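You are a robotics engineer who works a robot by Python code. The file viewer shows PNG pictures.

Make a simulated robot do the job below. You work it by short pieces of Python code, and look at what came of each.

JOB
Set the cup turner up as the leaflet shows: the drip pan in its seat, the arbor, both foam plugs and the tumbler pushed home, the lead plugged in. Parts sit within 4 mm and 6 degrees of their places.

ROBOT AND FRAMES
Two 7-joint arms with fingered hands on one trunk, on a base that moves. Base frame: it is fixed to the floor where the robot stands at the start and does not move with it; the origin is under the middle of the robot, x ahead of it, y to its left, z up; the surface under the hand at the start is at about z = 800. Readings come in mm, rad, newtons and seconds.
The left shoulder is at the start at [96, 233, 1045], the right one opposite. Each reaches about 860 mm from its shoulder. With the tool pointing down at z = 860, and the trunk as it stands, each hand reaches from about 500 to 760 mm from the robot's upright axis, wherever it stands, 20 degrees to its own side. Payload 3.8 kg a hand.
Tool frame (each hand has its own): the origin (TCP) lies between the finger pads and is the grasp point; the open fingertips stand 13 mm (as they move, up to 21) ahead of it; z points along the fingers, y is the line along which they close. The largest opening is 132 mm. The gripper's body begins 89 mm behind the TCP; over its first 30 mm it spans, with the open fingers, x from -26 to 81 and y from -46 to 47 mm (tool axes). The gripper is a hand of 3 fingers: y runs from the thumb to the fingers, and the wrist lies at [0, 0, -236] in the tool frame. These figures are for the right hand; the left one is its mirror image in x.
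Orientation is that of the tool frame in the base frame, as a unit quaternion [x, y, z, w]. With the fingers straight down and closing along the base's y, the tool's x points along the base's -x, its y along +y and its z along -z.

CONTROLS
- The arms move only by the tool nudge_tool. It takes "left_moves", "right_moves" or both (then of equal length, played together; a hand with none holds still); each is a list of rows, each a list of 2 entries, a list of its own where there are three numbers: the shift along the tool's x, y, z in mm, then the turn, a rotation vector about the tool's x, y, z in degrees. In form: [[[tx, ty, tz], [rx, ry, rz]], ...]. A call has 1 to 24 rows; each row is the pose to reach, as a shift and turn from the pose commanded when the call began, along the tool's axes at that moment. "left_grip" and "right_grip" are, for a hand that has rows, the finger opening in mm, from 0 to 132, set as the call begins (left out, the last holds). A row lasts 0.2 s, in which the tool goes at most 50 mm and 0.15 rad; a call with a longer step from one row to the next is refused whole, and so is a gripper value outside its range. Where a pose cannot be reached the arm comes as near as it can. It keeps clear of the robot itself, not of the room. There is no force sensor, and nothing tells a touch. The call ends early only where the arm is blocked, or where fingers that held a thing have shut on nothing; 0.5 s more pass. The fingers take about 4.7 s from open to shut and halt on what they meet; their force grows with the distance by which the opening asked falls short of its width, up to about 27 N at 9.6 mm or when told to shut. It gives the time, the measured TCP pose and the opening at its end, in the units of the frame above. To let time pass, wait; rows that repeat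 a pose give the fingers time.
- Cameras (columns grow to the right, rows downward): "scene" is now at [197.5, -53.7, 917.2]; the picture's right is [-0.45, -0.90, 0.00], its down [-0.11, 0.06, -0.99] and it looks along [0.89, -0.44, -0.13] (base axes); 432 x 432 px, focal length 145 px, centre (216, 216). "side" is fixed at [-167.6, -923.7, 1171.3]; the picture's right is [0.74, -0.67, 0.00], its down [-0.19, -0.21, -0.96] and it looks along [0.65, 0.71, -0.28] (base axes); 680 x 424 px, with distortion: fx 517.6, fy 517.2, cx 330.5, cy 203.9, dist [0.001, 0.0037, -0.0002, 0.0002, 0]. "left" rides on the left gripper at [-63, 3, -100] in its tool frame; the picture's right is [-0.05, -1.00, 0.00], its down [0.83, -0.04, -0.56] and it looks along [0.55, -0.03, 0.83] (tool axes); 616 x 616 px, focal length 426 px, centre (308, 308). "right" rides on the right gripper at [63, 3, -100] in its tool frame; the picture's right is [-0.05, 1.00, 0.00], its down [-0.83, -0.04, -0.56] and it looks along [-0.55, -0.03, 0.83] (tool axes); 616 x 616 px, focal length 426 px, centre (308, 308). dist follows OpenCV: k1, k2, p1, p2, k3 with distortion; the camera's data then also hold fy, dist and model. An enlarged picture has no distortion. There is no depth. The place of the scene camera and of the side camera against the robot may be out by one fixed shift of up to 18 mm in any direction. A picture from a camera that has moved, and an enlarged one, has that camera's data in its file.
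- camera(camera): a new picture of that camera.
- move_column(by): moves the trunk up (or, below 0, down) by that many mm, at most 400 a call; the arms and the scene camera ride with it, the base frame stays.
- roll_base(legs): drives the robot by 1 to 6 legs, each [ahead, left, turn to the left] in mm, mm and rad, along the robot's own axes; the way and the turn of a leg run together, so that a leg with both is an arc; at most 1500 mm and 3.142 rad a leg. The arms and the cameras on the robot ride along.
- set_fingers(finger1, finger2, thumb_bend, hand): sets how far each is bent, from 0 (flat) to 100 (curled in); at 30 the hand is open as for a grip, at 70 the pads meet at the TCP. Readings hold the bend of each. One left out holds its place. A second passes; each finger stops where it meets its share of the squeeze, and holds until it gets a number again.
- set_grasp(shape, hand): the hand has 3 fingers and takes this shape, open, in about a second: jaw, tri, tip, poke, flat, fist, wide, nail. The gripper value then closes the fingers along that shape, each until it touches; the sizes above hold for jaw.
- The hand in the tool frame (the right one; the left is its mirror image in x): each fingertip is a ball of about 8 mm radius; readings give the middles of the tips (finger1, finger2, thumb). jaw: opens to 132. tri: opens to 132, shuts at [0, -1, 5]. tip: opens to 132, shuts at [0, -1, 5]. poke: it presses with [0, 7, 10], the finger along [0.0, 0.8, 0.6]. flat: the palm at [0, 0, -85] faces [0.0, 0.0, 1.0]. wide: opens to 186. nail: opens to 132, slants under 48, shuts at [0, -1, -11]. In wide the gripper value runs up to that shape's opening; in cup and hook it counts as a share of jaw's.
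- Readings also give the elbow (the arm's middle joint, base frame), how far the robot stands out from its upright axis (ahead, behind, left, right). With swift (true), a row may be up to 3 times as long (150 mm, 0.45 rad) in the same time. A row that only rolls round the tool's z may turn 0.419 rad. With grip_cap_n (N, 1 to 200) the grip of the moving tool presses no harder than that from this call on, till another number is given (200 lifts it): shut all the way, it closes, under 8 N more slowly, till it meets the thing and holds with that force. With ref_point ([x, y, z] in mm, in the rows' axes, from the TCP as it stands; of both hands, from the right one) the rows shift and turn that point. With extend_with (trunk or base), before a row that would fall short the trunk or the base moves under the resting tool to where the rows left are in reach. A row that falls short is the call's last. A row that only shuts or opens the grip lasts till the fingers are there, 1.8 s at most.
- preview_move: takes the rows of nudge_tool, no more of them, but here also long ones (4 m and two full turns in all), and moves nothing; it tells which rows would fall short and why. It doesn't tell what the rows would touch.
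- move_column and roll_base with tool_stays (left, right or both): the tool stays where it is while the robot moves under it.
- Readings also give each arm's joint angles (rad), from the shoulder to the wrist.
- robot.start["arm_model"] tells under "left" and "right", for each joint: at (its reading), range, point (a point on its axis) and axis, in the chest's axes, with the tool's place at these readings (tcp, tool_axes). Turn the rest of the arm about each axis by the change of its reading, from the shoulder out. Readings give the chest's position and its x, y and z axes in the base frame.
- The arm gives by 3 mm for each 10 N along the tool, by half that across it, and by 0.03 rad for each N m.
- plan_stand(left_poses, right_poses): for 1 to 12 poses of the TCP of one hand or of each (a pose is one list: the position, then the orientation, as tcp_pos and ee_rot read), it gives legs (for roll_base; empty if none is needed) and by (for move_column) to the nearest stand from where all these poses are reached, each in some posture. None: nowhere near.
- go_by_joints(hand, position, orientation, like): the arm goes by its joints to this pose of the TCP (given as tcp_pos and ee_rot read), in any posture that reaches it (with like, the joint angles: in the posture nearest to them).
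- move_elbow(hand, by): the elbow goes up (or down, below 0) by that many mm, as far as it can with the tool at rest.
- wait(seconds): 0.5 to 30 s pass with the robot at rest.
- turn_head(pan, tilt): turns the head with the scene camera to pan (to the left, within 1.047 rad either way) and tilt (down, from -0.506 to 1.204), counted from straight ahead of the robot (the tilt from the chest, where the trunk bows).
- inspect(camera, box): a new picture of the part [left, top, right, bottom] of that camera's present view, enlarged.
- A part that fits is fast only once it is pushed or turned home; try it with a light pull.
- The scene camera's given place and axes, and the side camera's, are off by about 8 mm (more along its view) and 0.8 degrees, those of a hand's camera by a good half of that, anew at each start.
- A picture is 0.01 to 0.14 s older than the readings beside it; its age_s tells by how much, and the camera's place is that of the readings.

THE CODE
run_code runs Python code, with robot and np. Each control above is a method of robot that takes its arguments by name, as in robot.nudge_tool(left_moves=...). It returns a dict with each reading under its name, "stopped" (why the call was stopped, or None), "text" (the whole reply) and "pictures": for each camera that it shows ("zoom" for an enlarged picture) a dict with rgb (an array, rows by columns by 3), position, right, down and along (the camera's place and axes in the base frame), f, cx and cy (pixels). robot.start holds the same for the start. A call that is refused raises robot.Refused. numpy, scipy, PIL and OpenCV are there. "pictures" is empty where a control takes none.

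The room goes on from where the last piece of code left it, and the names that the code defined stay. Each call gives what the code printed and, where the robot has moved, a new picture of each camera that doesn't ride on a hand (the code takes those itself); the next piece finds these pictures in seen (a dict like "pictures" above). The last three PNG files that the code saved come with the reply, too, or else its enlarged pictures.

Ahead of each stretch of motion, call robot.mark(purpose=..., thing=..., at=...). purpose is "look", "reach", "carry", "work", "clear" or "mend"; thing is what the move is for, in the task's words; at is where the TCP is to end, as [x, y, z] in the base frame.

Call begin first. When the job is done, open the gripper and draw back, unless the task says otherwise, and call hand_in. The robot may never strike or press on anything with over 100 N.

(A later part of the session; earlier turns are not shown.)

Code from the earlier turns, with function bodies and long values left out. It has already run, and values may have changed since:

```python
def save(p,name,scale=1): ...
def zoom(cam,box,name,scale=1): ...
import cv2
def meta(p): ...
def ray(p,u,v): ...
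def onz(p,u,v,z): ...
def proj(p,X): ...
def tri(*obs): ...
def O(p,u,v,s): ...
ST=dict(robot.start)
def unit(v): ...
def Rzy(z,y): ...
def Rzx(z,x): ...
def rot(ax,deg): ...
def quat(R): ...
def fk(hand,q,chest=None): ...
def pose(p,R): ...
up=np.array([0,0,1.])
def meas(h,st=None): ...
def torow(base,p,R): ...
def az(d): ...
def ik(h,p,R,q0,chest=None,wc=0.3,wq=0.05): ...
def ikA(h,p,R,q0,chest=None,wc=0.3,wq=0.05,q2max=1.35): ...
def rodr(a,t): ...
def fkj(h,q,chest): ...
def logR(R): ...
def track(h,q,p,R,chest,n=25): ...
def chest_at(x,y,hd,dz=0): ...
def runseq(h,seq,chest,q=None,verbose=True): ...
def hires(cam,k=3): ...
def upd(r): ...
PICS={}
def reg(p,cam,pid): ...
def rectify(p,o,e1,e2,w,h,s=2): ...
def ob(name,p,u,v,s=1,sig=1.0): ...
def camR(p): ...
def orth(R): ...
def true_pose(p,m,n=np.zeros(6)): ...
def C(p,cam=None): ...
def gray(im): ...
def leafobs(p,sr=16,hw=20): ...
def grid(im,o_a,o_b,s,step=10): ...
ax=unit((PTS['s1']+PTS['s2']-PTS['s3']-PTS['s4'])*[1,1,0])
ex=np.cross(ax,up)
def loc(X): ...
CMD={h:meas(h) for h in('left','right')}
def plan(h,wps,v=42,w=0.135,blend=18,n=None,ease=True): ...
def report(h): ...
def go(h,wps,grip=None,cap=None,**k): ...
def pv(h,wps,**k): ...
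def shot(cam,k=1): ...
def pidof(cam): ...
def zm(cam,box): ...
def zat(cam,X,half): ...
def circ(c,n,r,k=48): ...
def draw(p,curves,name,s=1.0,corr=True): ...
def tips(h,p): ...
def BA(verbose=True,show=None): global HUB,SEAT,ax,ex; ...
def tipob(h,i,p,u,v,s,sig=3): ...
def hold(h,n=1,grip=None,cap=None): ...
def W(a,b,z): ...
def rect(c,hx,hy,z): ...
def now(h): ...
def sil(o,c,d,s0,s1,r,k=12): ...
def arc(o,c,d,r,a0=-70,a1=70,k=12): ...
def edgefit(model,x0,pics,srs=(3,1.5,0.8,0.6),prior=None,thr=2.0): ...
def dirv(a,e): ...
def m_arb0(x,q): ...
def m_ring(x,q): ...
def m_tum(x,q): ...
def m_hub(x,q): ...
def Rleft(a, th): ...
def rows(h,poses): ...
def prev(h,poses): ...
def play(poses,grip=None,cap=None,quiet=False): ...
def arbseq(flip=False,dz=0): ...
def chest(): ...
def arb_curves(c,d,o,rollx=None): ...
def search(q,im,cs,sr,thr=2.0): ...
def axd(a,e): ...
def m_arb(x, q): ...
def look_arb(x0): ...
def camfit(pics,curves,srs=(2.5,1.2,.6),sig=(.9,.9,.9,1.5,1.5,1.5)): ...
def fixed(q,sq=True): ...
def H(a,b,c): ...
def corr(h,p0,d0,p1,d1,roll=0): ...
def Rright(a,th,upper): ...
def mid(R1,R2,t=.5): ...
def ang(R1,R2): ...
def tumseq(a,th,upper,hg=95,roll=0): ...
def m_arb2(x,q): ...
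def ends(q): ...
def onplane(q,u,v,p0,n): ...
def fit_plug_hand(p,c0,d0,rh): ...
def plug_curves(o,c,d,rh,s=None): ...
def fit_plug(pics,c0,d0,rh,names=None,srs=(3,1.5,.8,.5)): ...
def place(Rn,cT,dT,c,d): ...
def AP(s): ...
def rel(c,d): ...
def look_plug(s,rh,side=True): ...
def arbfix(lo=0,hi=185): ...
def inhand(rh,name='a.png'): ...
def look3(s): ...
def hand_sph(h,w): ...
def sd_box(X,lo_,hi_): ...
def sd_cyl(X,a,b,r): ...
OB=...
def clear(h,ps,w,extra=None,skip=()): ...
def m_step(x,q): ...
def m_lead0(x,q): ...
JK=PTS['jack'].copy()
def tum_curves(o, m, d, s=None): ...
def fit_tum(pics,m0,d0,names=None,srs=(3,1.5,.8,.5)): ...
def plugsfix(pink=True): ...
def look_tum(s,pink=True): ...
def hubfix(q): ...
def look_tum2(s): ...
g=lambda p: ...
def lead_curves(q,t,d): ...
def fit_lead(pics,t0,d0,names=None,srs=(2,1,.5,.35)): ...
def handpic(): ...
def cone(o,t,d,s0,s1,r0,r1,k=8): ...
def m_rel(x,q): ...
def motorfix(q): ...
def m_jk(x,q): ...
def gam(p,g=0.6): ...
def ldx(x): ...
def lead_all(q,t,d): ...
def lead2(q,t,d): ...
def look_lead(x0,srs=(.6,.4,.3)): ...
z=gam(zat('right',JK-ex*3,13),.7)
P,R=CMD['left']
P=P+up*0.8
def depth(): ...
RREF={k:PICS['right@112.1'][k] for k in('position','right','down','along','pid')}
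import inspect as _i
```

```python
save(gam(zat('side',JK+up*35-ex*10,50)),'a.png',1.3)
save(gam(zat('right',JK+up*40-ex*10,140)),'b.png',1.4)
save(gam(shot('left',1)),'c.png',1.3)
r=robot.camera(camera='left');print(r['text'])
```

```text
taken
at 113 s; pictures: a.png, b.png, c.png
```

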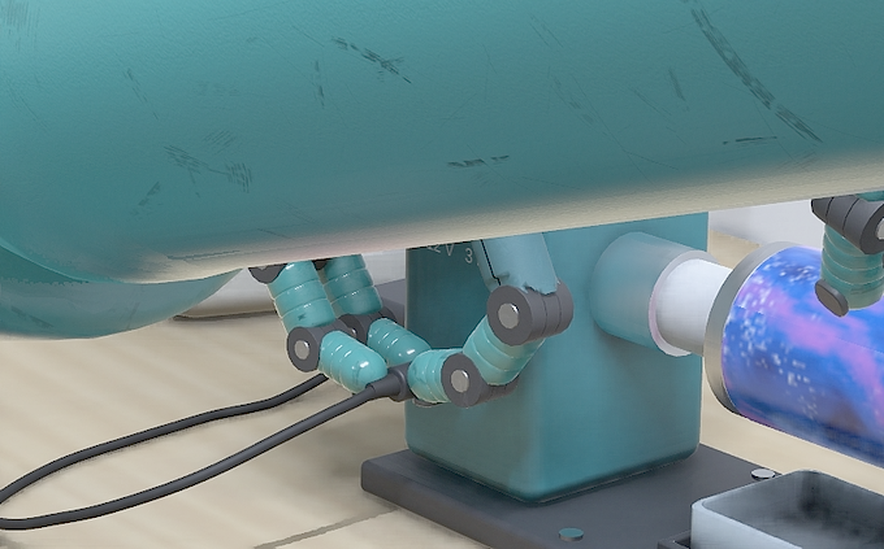

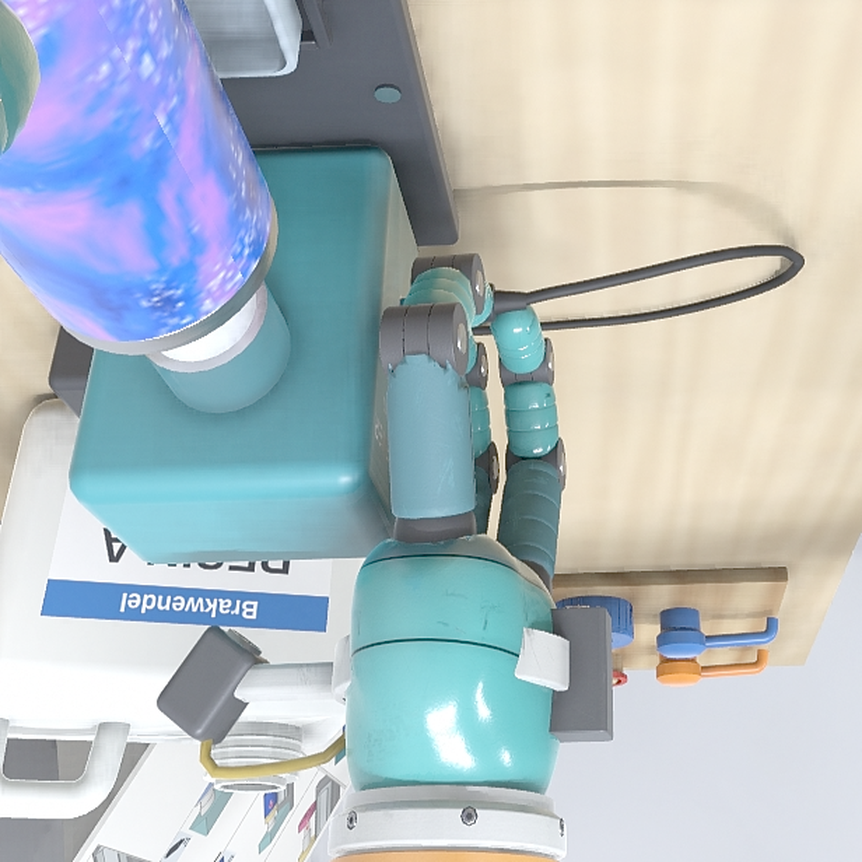

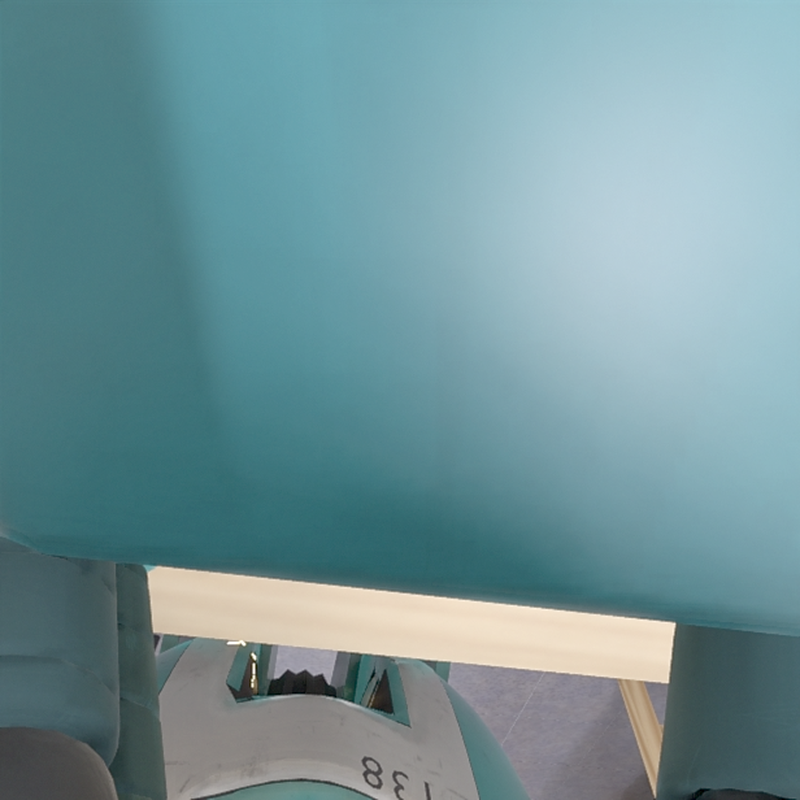

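```python
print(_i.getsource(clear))
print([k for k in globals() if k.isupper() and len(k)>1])
save(gam(zat('scene',JK+up*35+ax*10,80)),'a.png',2)
p=robot.inspect(camera='left',box=[0,356,260,616])['pictures']['zoom'];save(gam(p),'c.png',1.3)
save(gam(zat('right',JK+up*55+ax*30-ex*10,45)),'b.png',1.4)
```

```text
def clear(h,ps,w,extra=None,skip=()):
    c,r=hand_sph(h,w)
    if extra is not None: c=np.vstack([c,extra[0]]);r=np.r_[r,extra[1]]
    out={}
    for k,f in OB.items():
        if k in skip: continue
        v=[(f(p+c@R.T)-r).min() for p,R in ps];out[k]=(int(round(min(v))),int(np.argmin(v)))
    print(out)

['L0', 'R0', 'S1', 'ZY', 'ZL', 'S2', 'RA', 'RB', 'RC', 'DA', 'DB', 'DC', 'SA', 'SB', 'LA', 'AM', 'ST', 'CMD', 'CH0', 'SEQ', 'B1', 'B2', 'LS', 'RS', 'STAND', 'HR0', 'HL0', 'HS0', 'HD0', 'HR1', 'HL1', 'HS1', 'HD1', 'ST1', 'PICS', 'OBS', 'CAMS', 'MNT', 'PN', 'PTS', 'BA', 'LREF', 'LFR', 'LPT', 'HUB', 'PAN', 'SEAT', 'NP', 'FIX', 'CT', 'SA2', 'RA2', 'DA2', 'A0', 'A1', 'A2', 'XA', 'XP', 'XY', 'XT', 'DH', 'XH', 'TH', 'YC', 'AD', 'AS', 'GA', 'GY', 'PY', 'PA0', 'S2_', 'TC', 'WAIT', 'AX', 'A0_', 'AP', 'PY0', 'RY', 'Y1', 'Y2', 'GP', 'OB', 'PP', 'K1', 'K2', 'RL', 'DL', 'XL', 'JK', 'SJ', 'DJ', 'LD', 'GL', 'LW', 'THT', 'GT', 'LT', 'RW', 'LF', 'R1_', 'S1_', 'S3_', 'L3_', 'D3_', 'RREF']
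at 113 s; pictures: a.png, c.png, b.png
```

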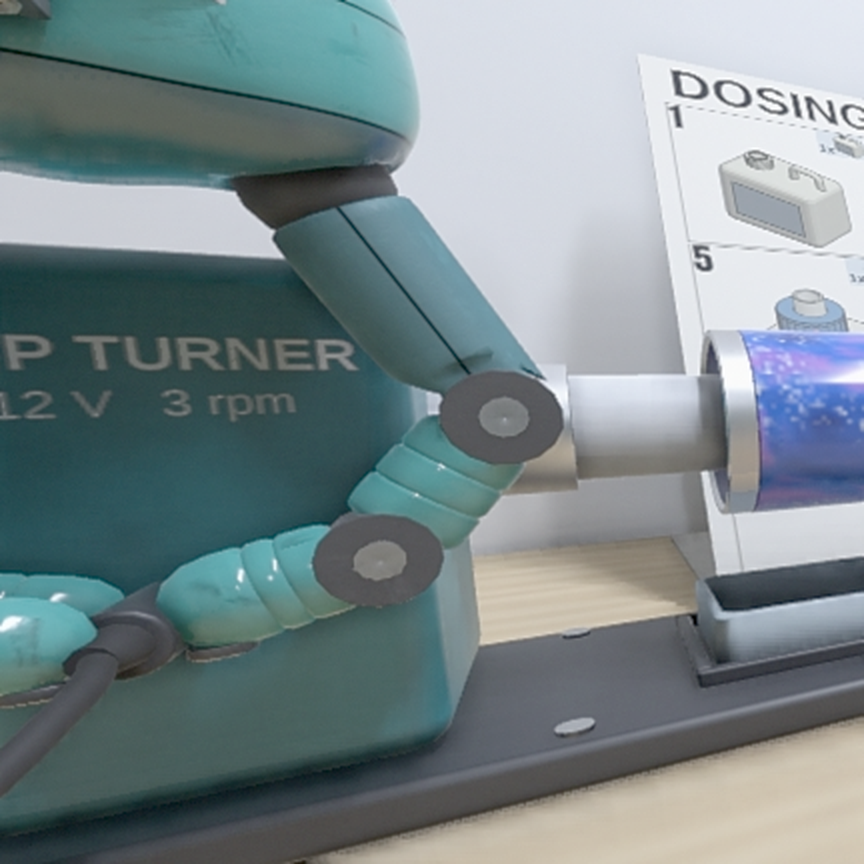

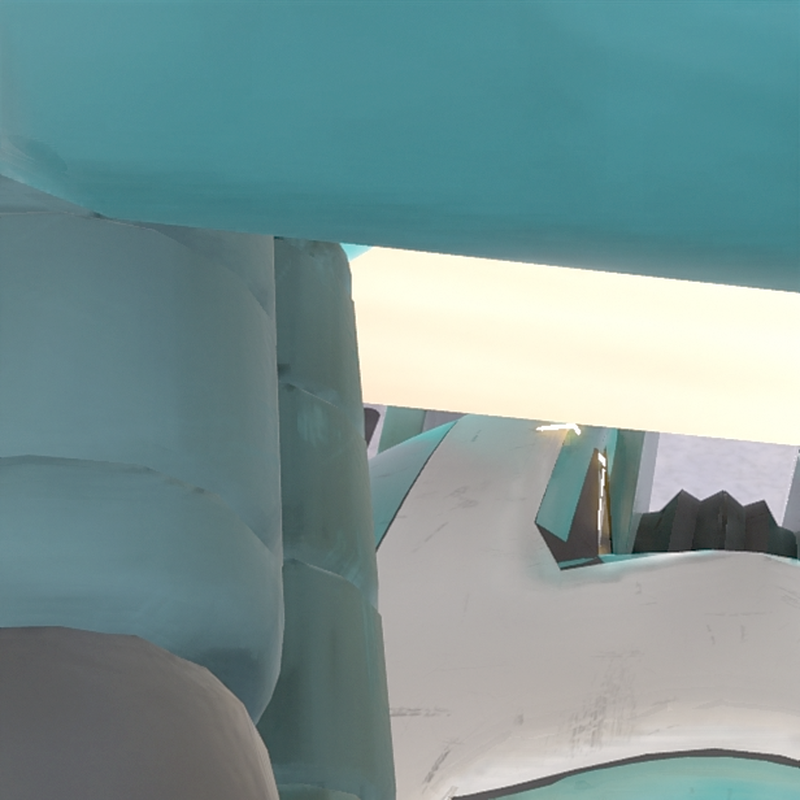

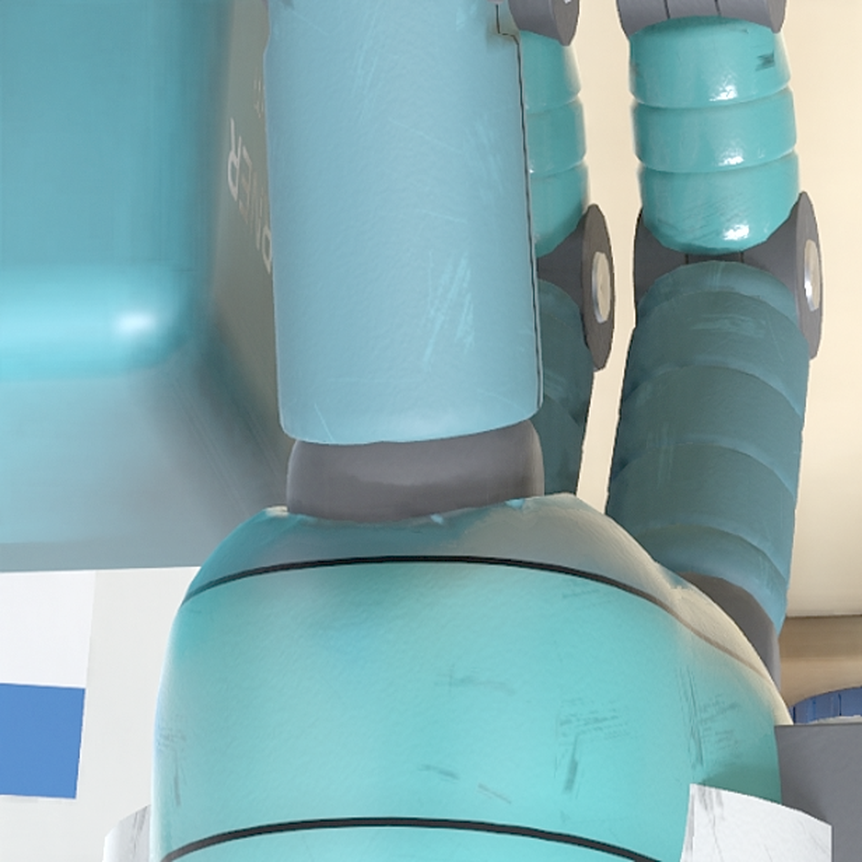

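```python
P,R=meas('left')
q=C(zat('right',JK+up*55+ax*30-ex*10,45))
def hit(q,uv,P0,n):
    d=np.array(q['along'])+np.array(q['right'])*(uv[0]-q['cx'])/q['f']+np.array(q['down'])*(uv[1]-q['cy'])/q['f'];o=np.array(q['position']);return o+d*((P0-o)@n)/(d@n)
for nm,uv,ys in(('rear link outer',(799,470),(30,36,42)),('rear link inner',(612,470),(30,36,42)),('rear root',(786,620),(25,30)),('rear knuckle pin',(812,275),(45,52)),('front knuckle pin',(601,288),(45,52)),('thumb L',(272,250),(-35,-45)),('thumb R',(532,250),(-35,-45))):
    for y in ys:
        X=hit(q,np.array(uv)/1.4,P+R[:,1]*y,R[:,1]);print(nm,y,(R.T@(X-P)).round(1))
print('JK to motor',OB['motor'](JK[None]),'TCP',OB['motor'](P[None]))
```

```text
rear link outer 30 [ 20.8  30.  -69.3]
rear link outer 36 [ 19.8  36.  -67.4]
rear link outer 42 [ 18.7  42.  -65.6]
rear link inner 30 [  1.8  30.  -68.4]
rear link inner 36 [  0.5  36.  -66.5]
rear link inner 42 [ -0.8  42.  -64.6]
rear root 25 [ 20.5  25.  -85.2]
rear root 30 [ 19.6  30.  -83.8]
rear knuckle pin 45 [ 19.5  45.  -44.2]
rear knuckle pin 52 [ 18.3  52.  -41.6]
front knuckle pin 45 [ -3.3  45.  -44.3]
front knuckle pin 52 [ -4.9  52.  -41.8]
thumb L -35 [-15.3 -35.  -68.3]
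thumb L -45 [-12.1 -45.  -72.1]
thumb R -35 [  8.3 -35.  -69.6]
thumb R -45 [ 10.7 -45.  -73.4]
JK to motor [-0.714] TCP [23.568]
at 113 s; pictures: 1089_zoom.png
```

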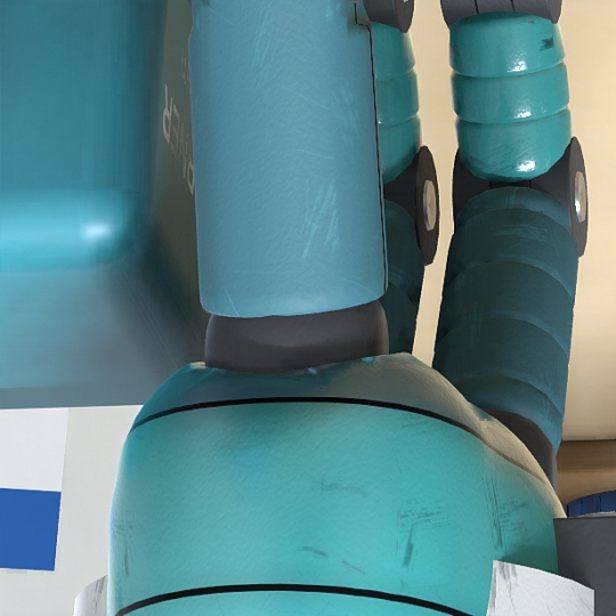

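```python
P,R=CMD['left']
Pn=P+ex*4.5+up*0.6
robot.mark(purpose='work',thing='lead',at=Pn.round(1).tolist())
play({'left':[(P+ex*2.2+up*0.5,R),(Pn,R),(Pn,R)]})
print(meas('left'),ST['left_fingertips'])
depth()
```

```text
left at [ 476.4 -276.2  846.6] off [-5.4 -0.1 -1.5] rot off deg [ 0.01  0.23 -0.11] w 4.5 q [2.529, 0.822, -1.798, 1.974, -1.185, 1.168, 0.117] t 114.0
(array([ 476.4, -276.2,  846.6]), array([[-1.   , -0.016, -0.014],
       [-0.016,  1.   ,  0.002],
       [ 0.014,  0.002, -1.   ]])) [[-11.8, 10.1, -11.2], [12.0, 9.1, -11.1], [-0.4, -11.5, -11.7]]
at 114 s; pictures: scene, side, b.png, a.png, c.png
```

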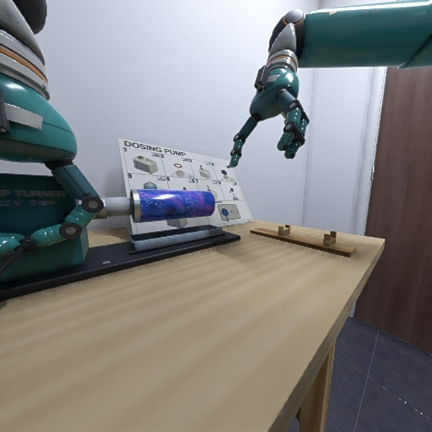

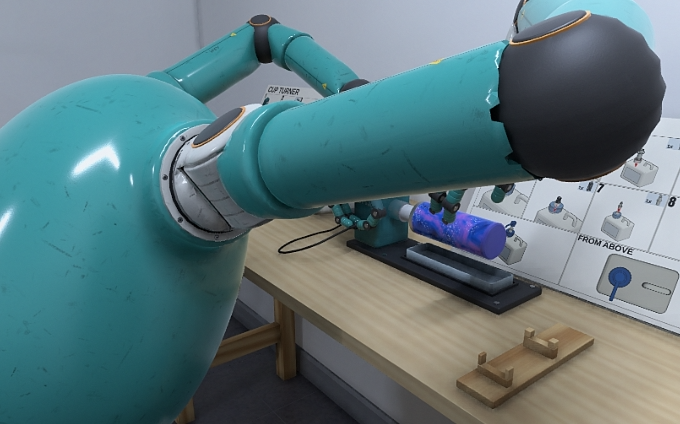

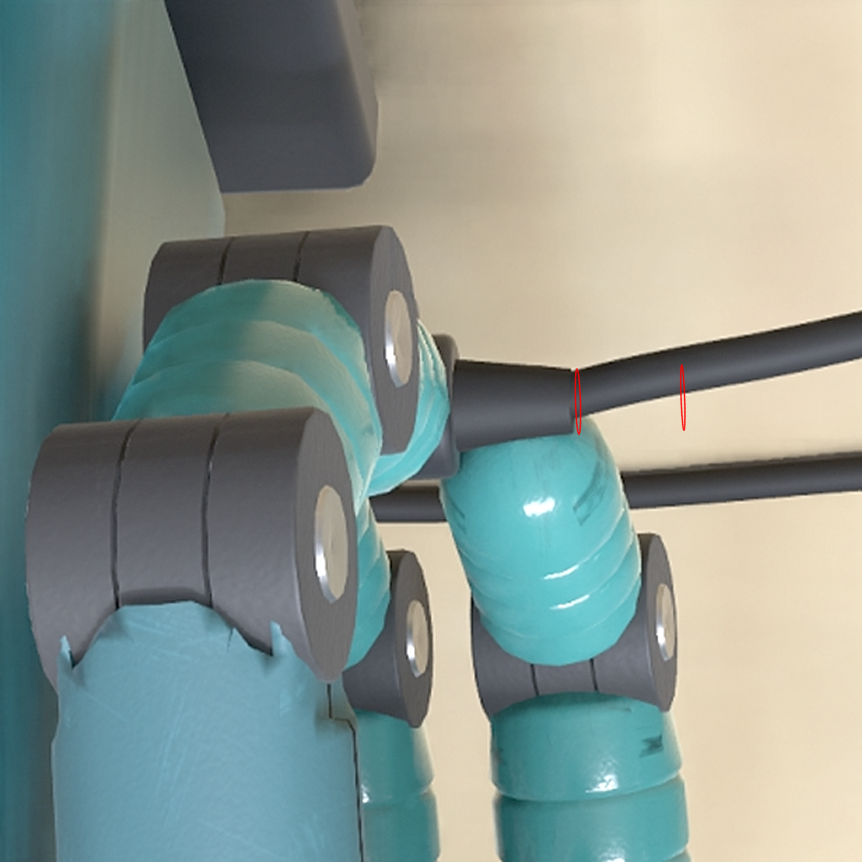

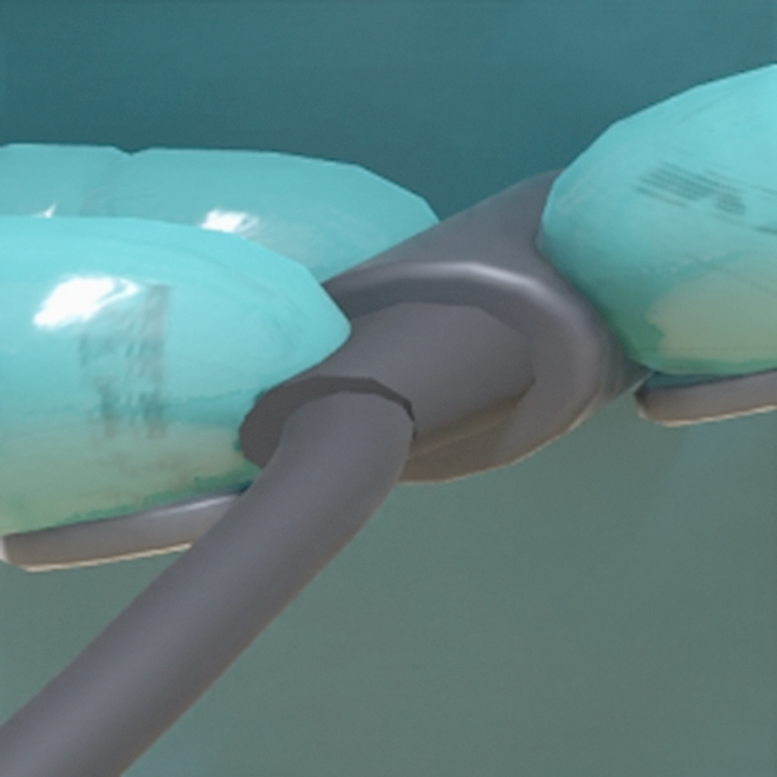

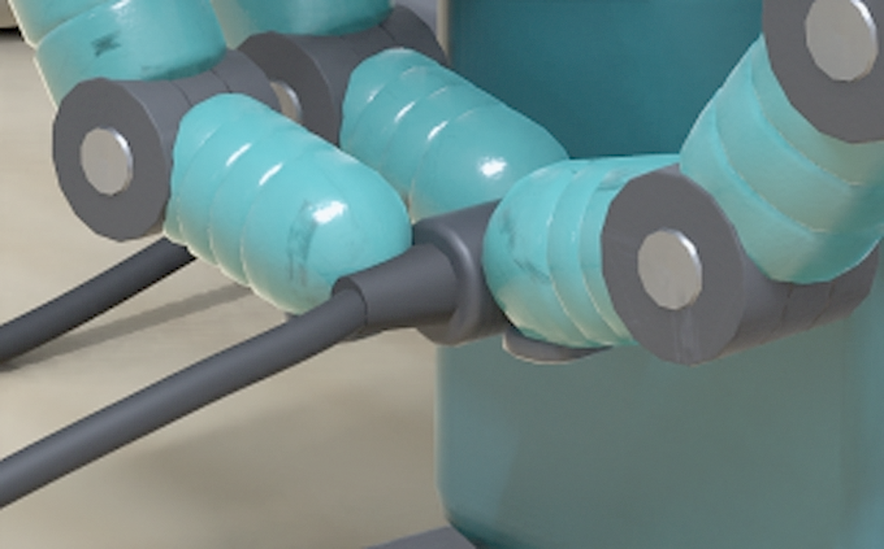

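```python
P,R=CMD['left']
Pn=P+ex*2.0
robot.mark(purpose='work',thing='lead',at=Pn.round(1).tolist())
play({'left':[(Pn,R),(Pn,R)]})
print(meas('left'),ST['left_fingertips'])
depth()
```

```text
left at [ 476.8 -276.2  846.6] off [-6.9  0.1 -1.5] rot off deg [ 0.01  0.23 -0.11] w 4.5 q [2.527, 0.822, -1.796, 1.97, -1.183, 1.169, 0.113] t 114.6
(array([ 476.8, -276.2,  846.6]), array([[-1.   , -0.016, -0.014],
       [-0.016,  1.   ,  0.002],
       [ 0.014,  0.002, -1.   ]])) [[-11.8, 10.1, -11.2], [12.0, 9.1, -11.1], [-0.4, -11.5, -11.7]]
at 115 s; pictures: scene, side, b.png, a.png, c.png
```

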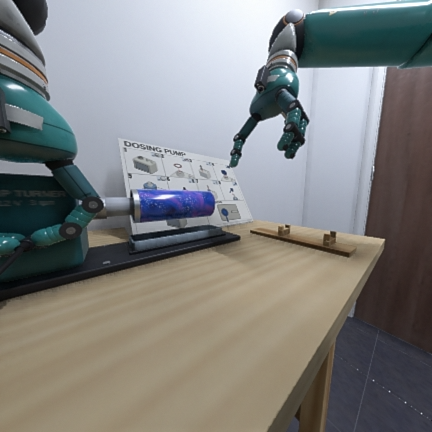

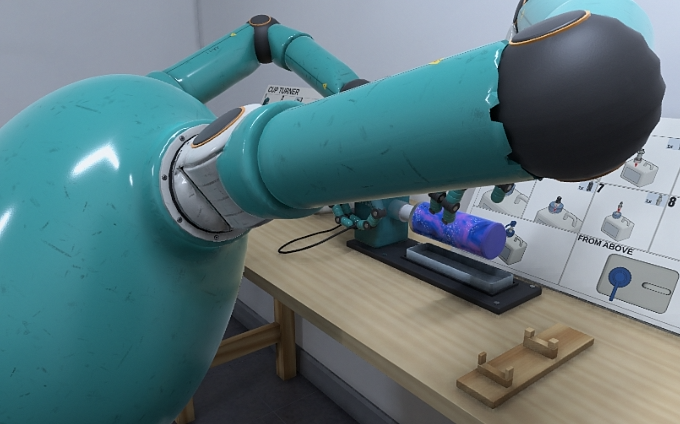

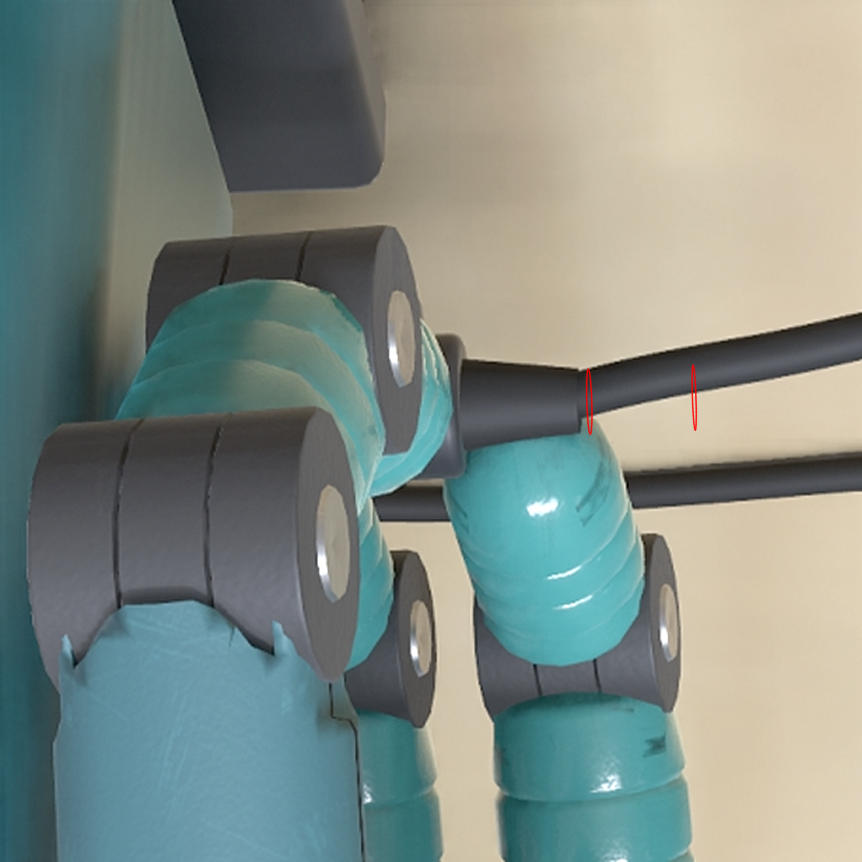

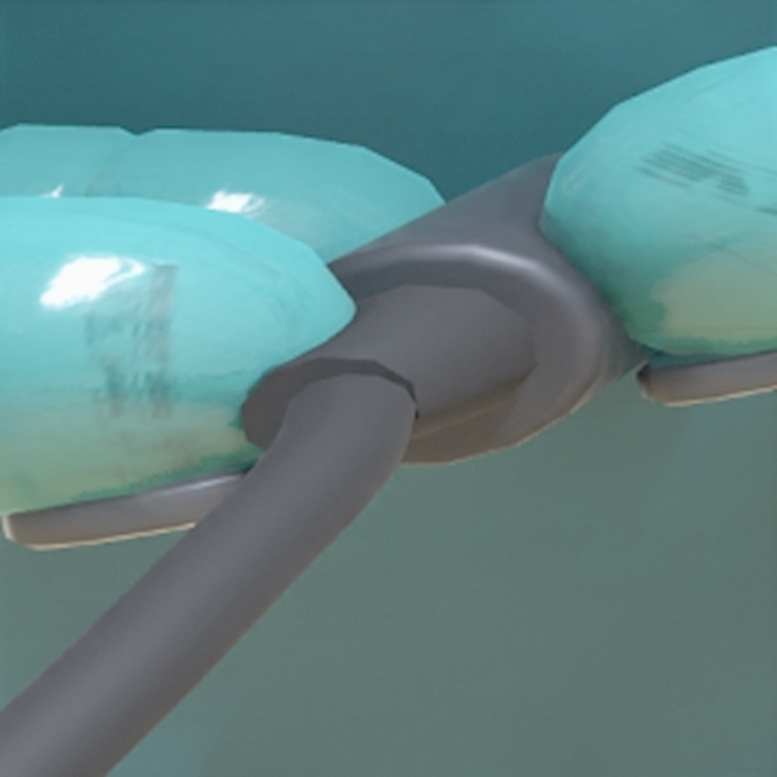

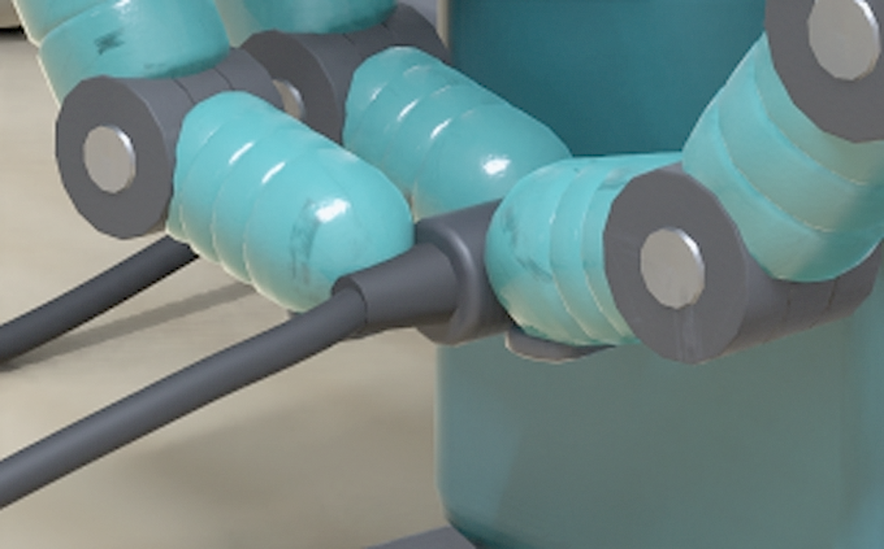

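```python
P,R=CMD['left']
D_before=gam(zat('side',JK-ex*25,14))
Pn=P-ex*11-up*0.8
robot.mark(purpose='work',thing='lead',at=Pn.round(1).tolist())
play({'left':[(P-ex*s-up*min(0.8,s*0.15),R) for s in (3.5,6,7.5,9,10,11)]},{'left':0},cap=3)
print(meas('left'),ST['left_fingertips'])
depth()
```

```text
left at [ 475.1 -275.9  846.4] off [ 2.3 -0.6 -0.9] rot off deg [-0.33  0.11  0.23] w 4.9 q [2.531, 0.826, -1.794, 1.988, -1.192, 1.166, 0.136] t 116.0
(array([ 475.1, -275.9,  846.4]), array([[-1.   , -0.022, -0.012],
       [-0.022,  1.   , -0.004],
       [ 0.012, -0.004, -1.   ]])) [[-11.7, 10.0, -9.5], [11.7, 9.9, -9.6], [0.3, -13.7, -11.4]]
at 116 s; pictures: scene, side, b.png, a.png, c.png
```

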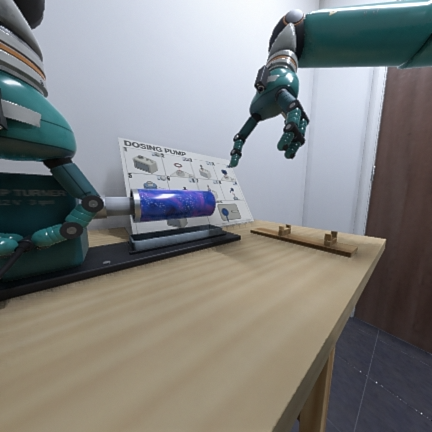

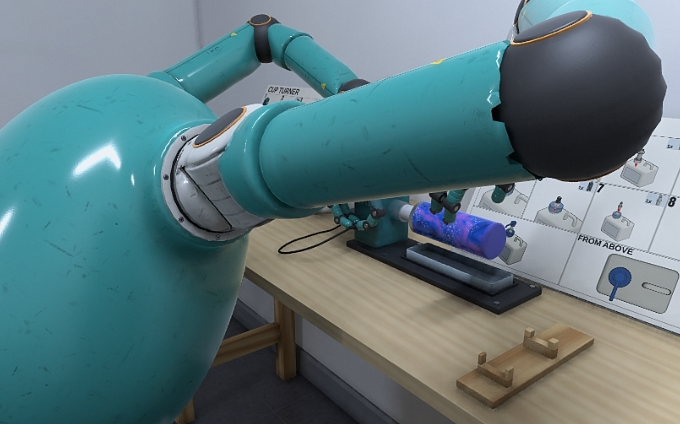

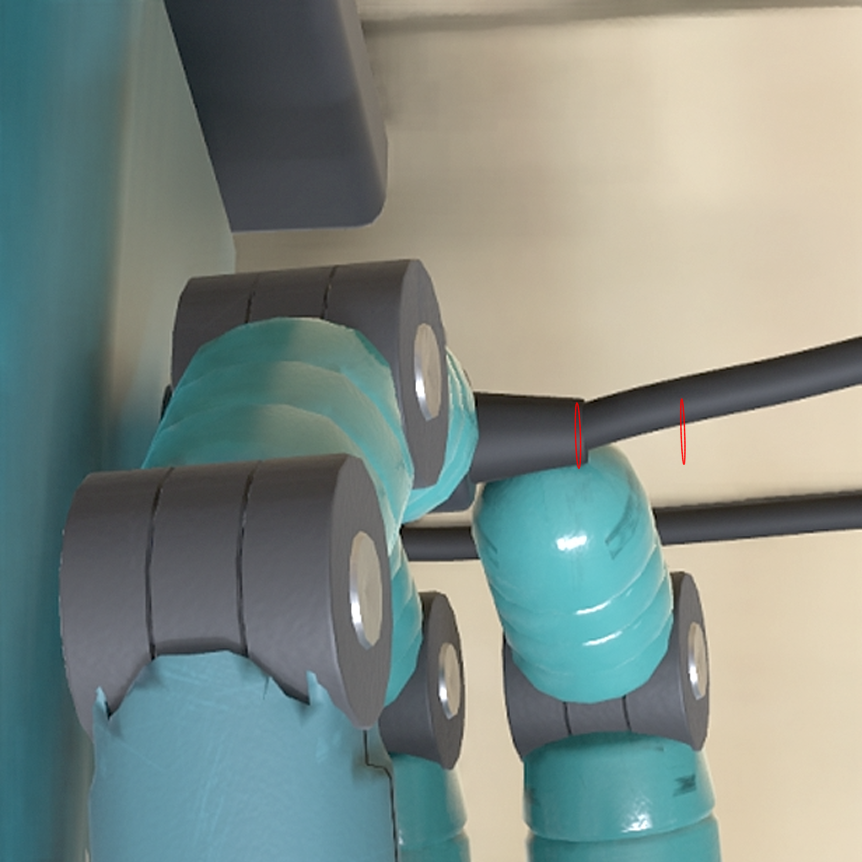

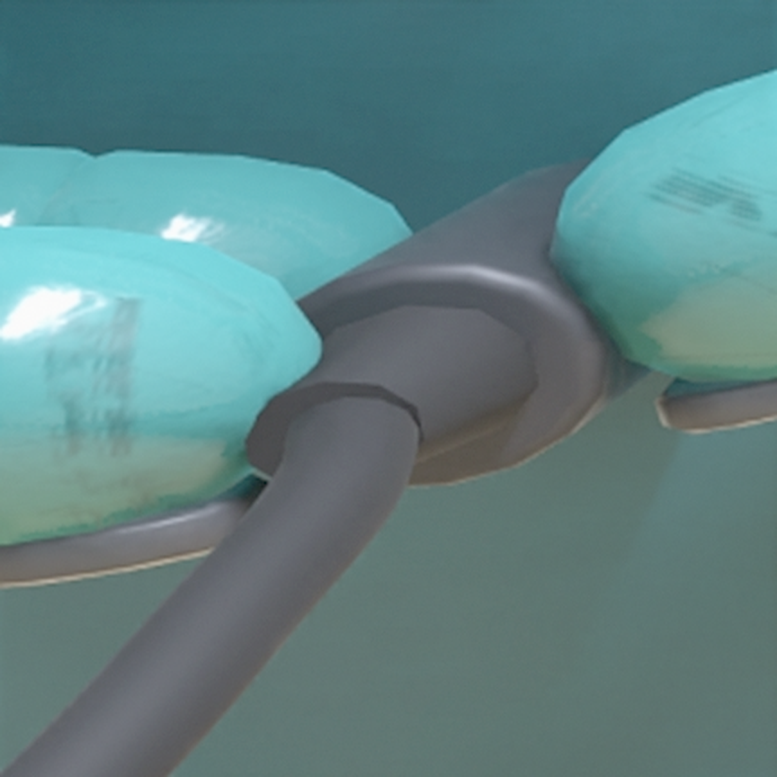

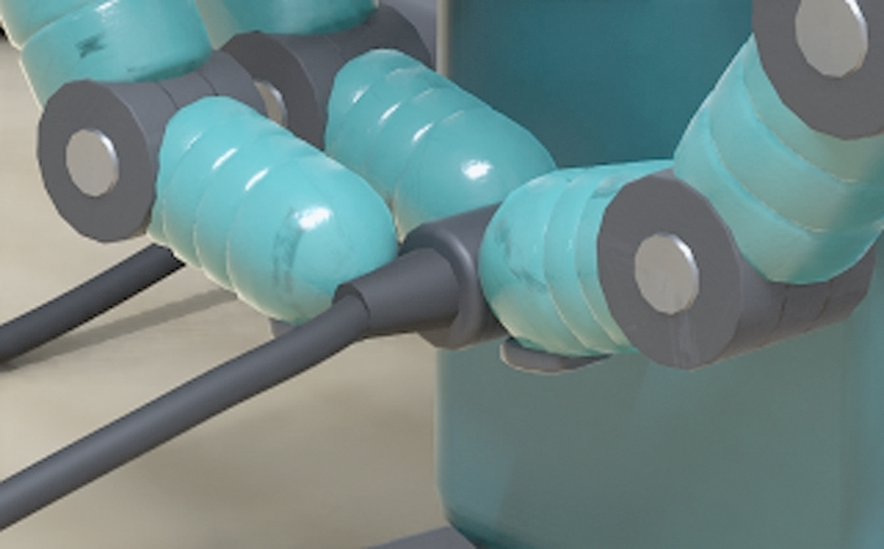

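```python
P,R=CMD['left']
Pe=P-ex*70+ax*30+up*115
ps=plan('left',[(P-ex*10+up*28,R),(Pe,R)],v=18)
ps=[(P,R)]*4+ps
clear('left',ps,40)
print(np.array([p for p,_ in ps]).round(1))
print(prev('left',ps))
```

```text
{'table': (34, 0), 'motor': (2, 0), 'plate': (22, 0), 'pan': (59, 0), 'arbor': (29, 0), 'yel': (66, 0), 'tumb': (51, 0), 'leaf': (957, 0), 'pink': (153, 0)}
[[ 472.8 -275.3  847.3]
 [ 472.8 -275.3  847.3]
 [ 472.8 -275.3  847.3]
 [ 472.8 -275.3  847.3]
 [ 469.1 -274.6  856.8]
 [ 462.4 -272.7  872.3]
 [ 454.6 -269.   886.9]
 [ 446.  -263.9  900.8]
 [ 437.1 -258.5  914.5]
 [ 428.2 -252.9  928.2]
 [ 419.2 -247.4  941.8]
 [ 410.3 -241.9  955.5]
 [ 405.8 -239.1  962.3]]
every row is in reach
left fingertips at the last pose, as now bent (base frame): [[418.0, -229.0, 972.0], [394.0, -229.0, 972.0], [406.0, -252.0, 973.0]]
at 116 s; pictures: scene, side
```

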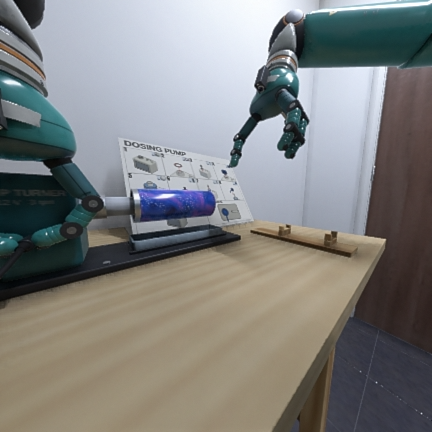

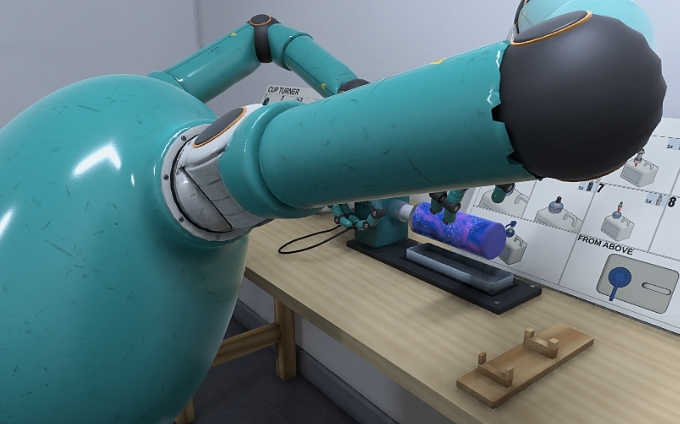

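```python
robot.mark(purpose='clear',thing='lead',at=Pe.round(1).tolist())
ps=[(P,R)]*4+[(P-ex*1.2+up*2,R)]+plan('left',[(P-ex*10+up*28,R),(Pe,R)],v=22)
play({'left':ps},{'left':42},cap=200)
depth()
```

```text
left at [ 405.6 -237.1  961.3] off [-0.2  2.  -1. ] rot off deg [-0.21 -0.    0.12] w 39.7 q [2.655, 1.007, -1.518, 2.164, -0.977, 1.401, 0.246] t 119.6
at 120 s; pictures: scene, side, b.png, a.png, c.png
```

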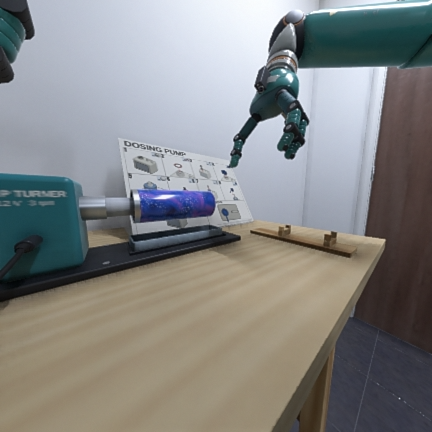

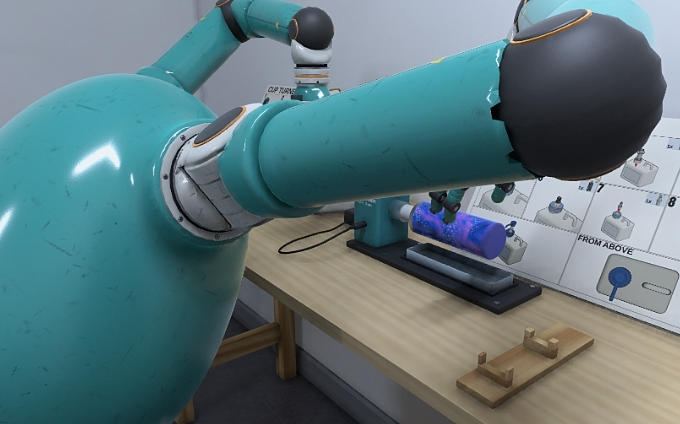

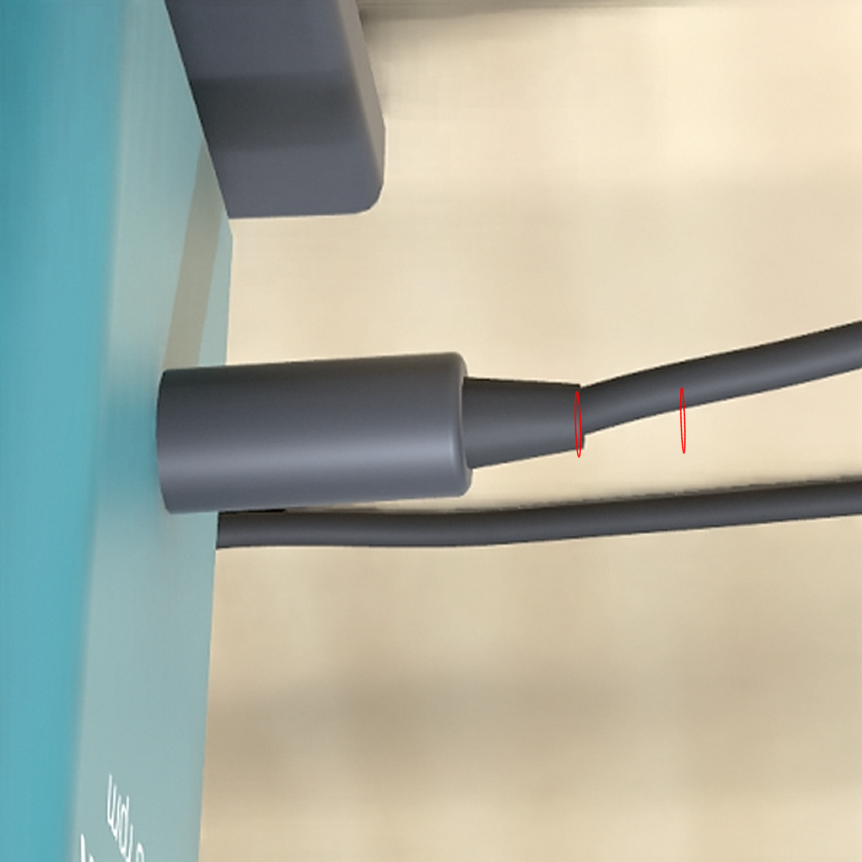

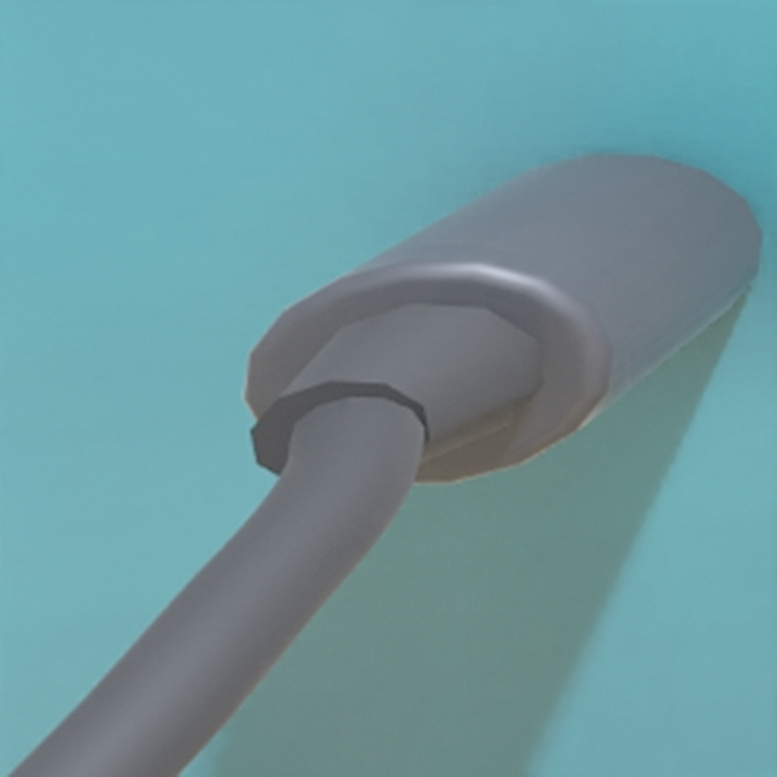

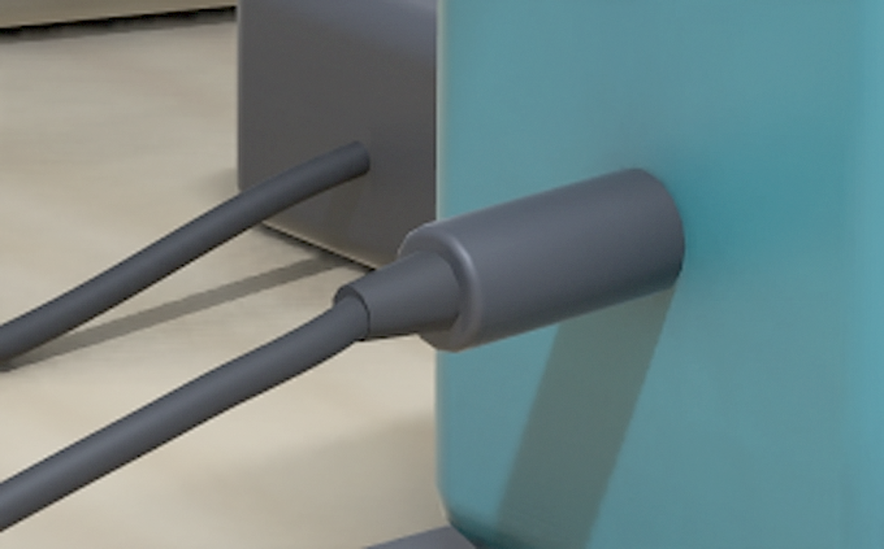

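```python
try: print(look_tum2(35.5))
except Exception as e: print('err',e)
save(gam(zat('side',AP(90)-up*30,75)),'a.png',1.5)
save(gam(shot('right',1)),'b.png',1.4)
save(gam(zat('scene',AP(90)-up*25,85)),'c.png',2.2)
```

```text
cam scene@119.6 [ 0.8 -0.1 -0.2 -1.1  0.   0.7] n 87 med 0.14
cam Dloc [-0.1  0.  -0.1  0.   0.1  0.1] n 88 med 0.09
fit n 165 med 0.14 inl 0.75
middle at s=35.4  off ex 0.38 z -0.41  yaw 0.08 pitch 0.15
(array([ 529.009, -380.142,  884.835]), array([0.09 , 0.996, 0.001]))
at 120 s; pictures: a.png, b.png, c.png
```

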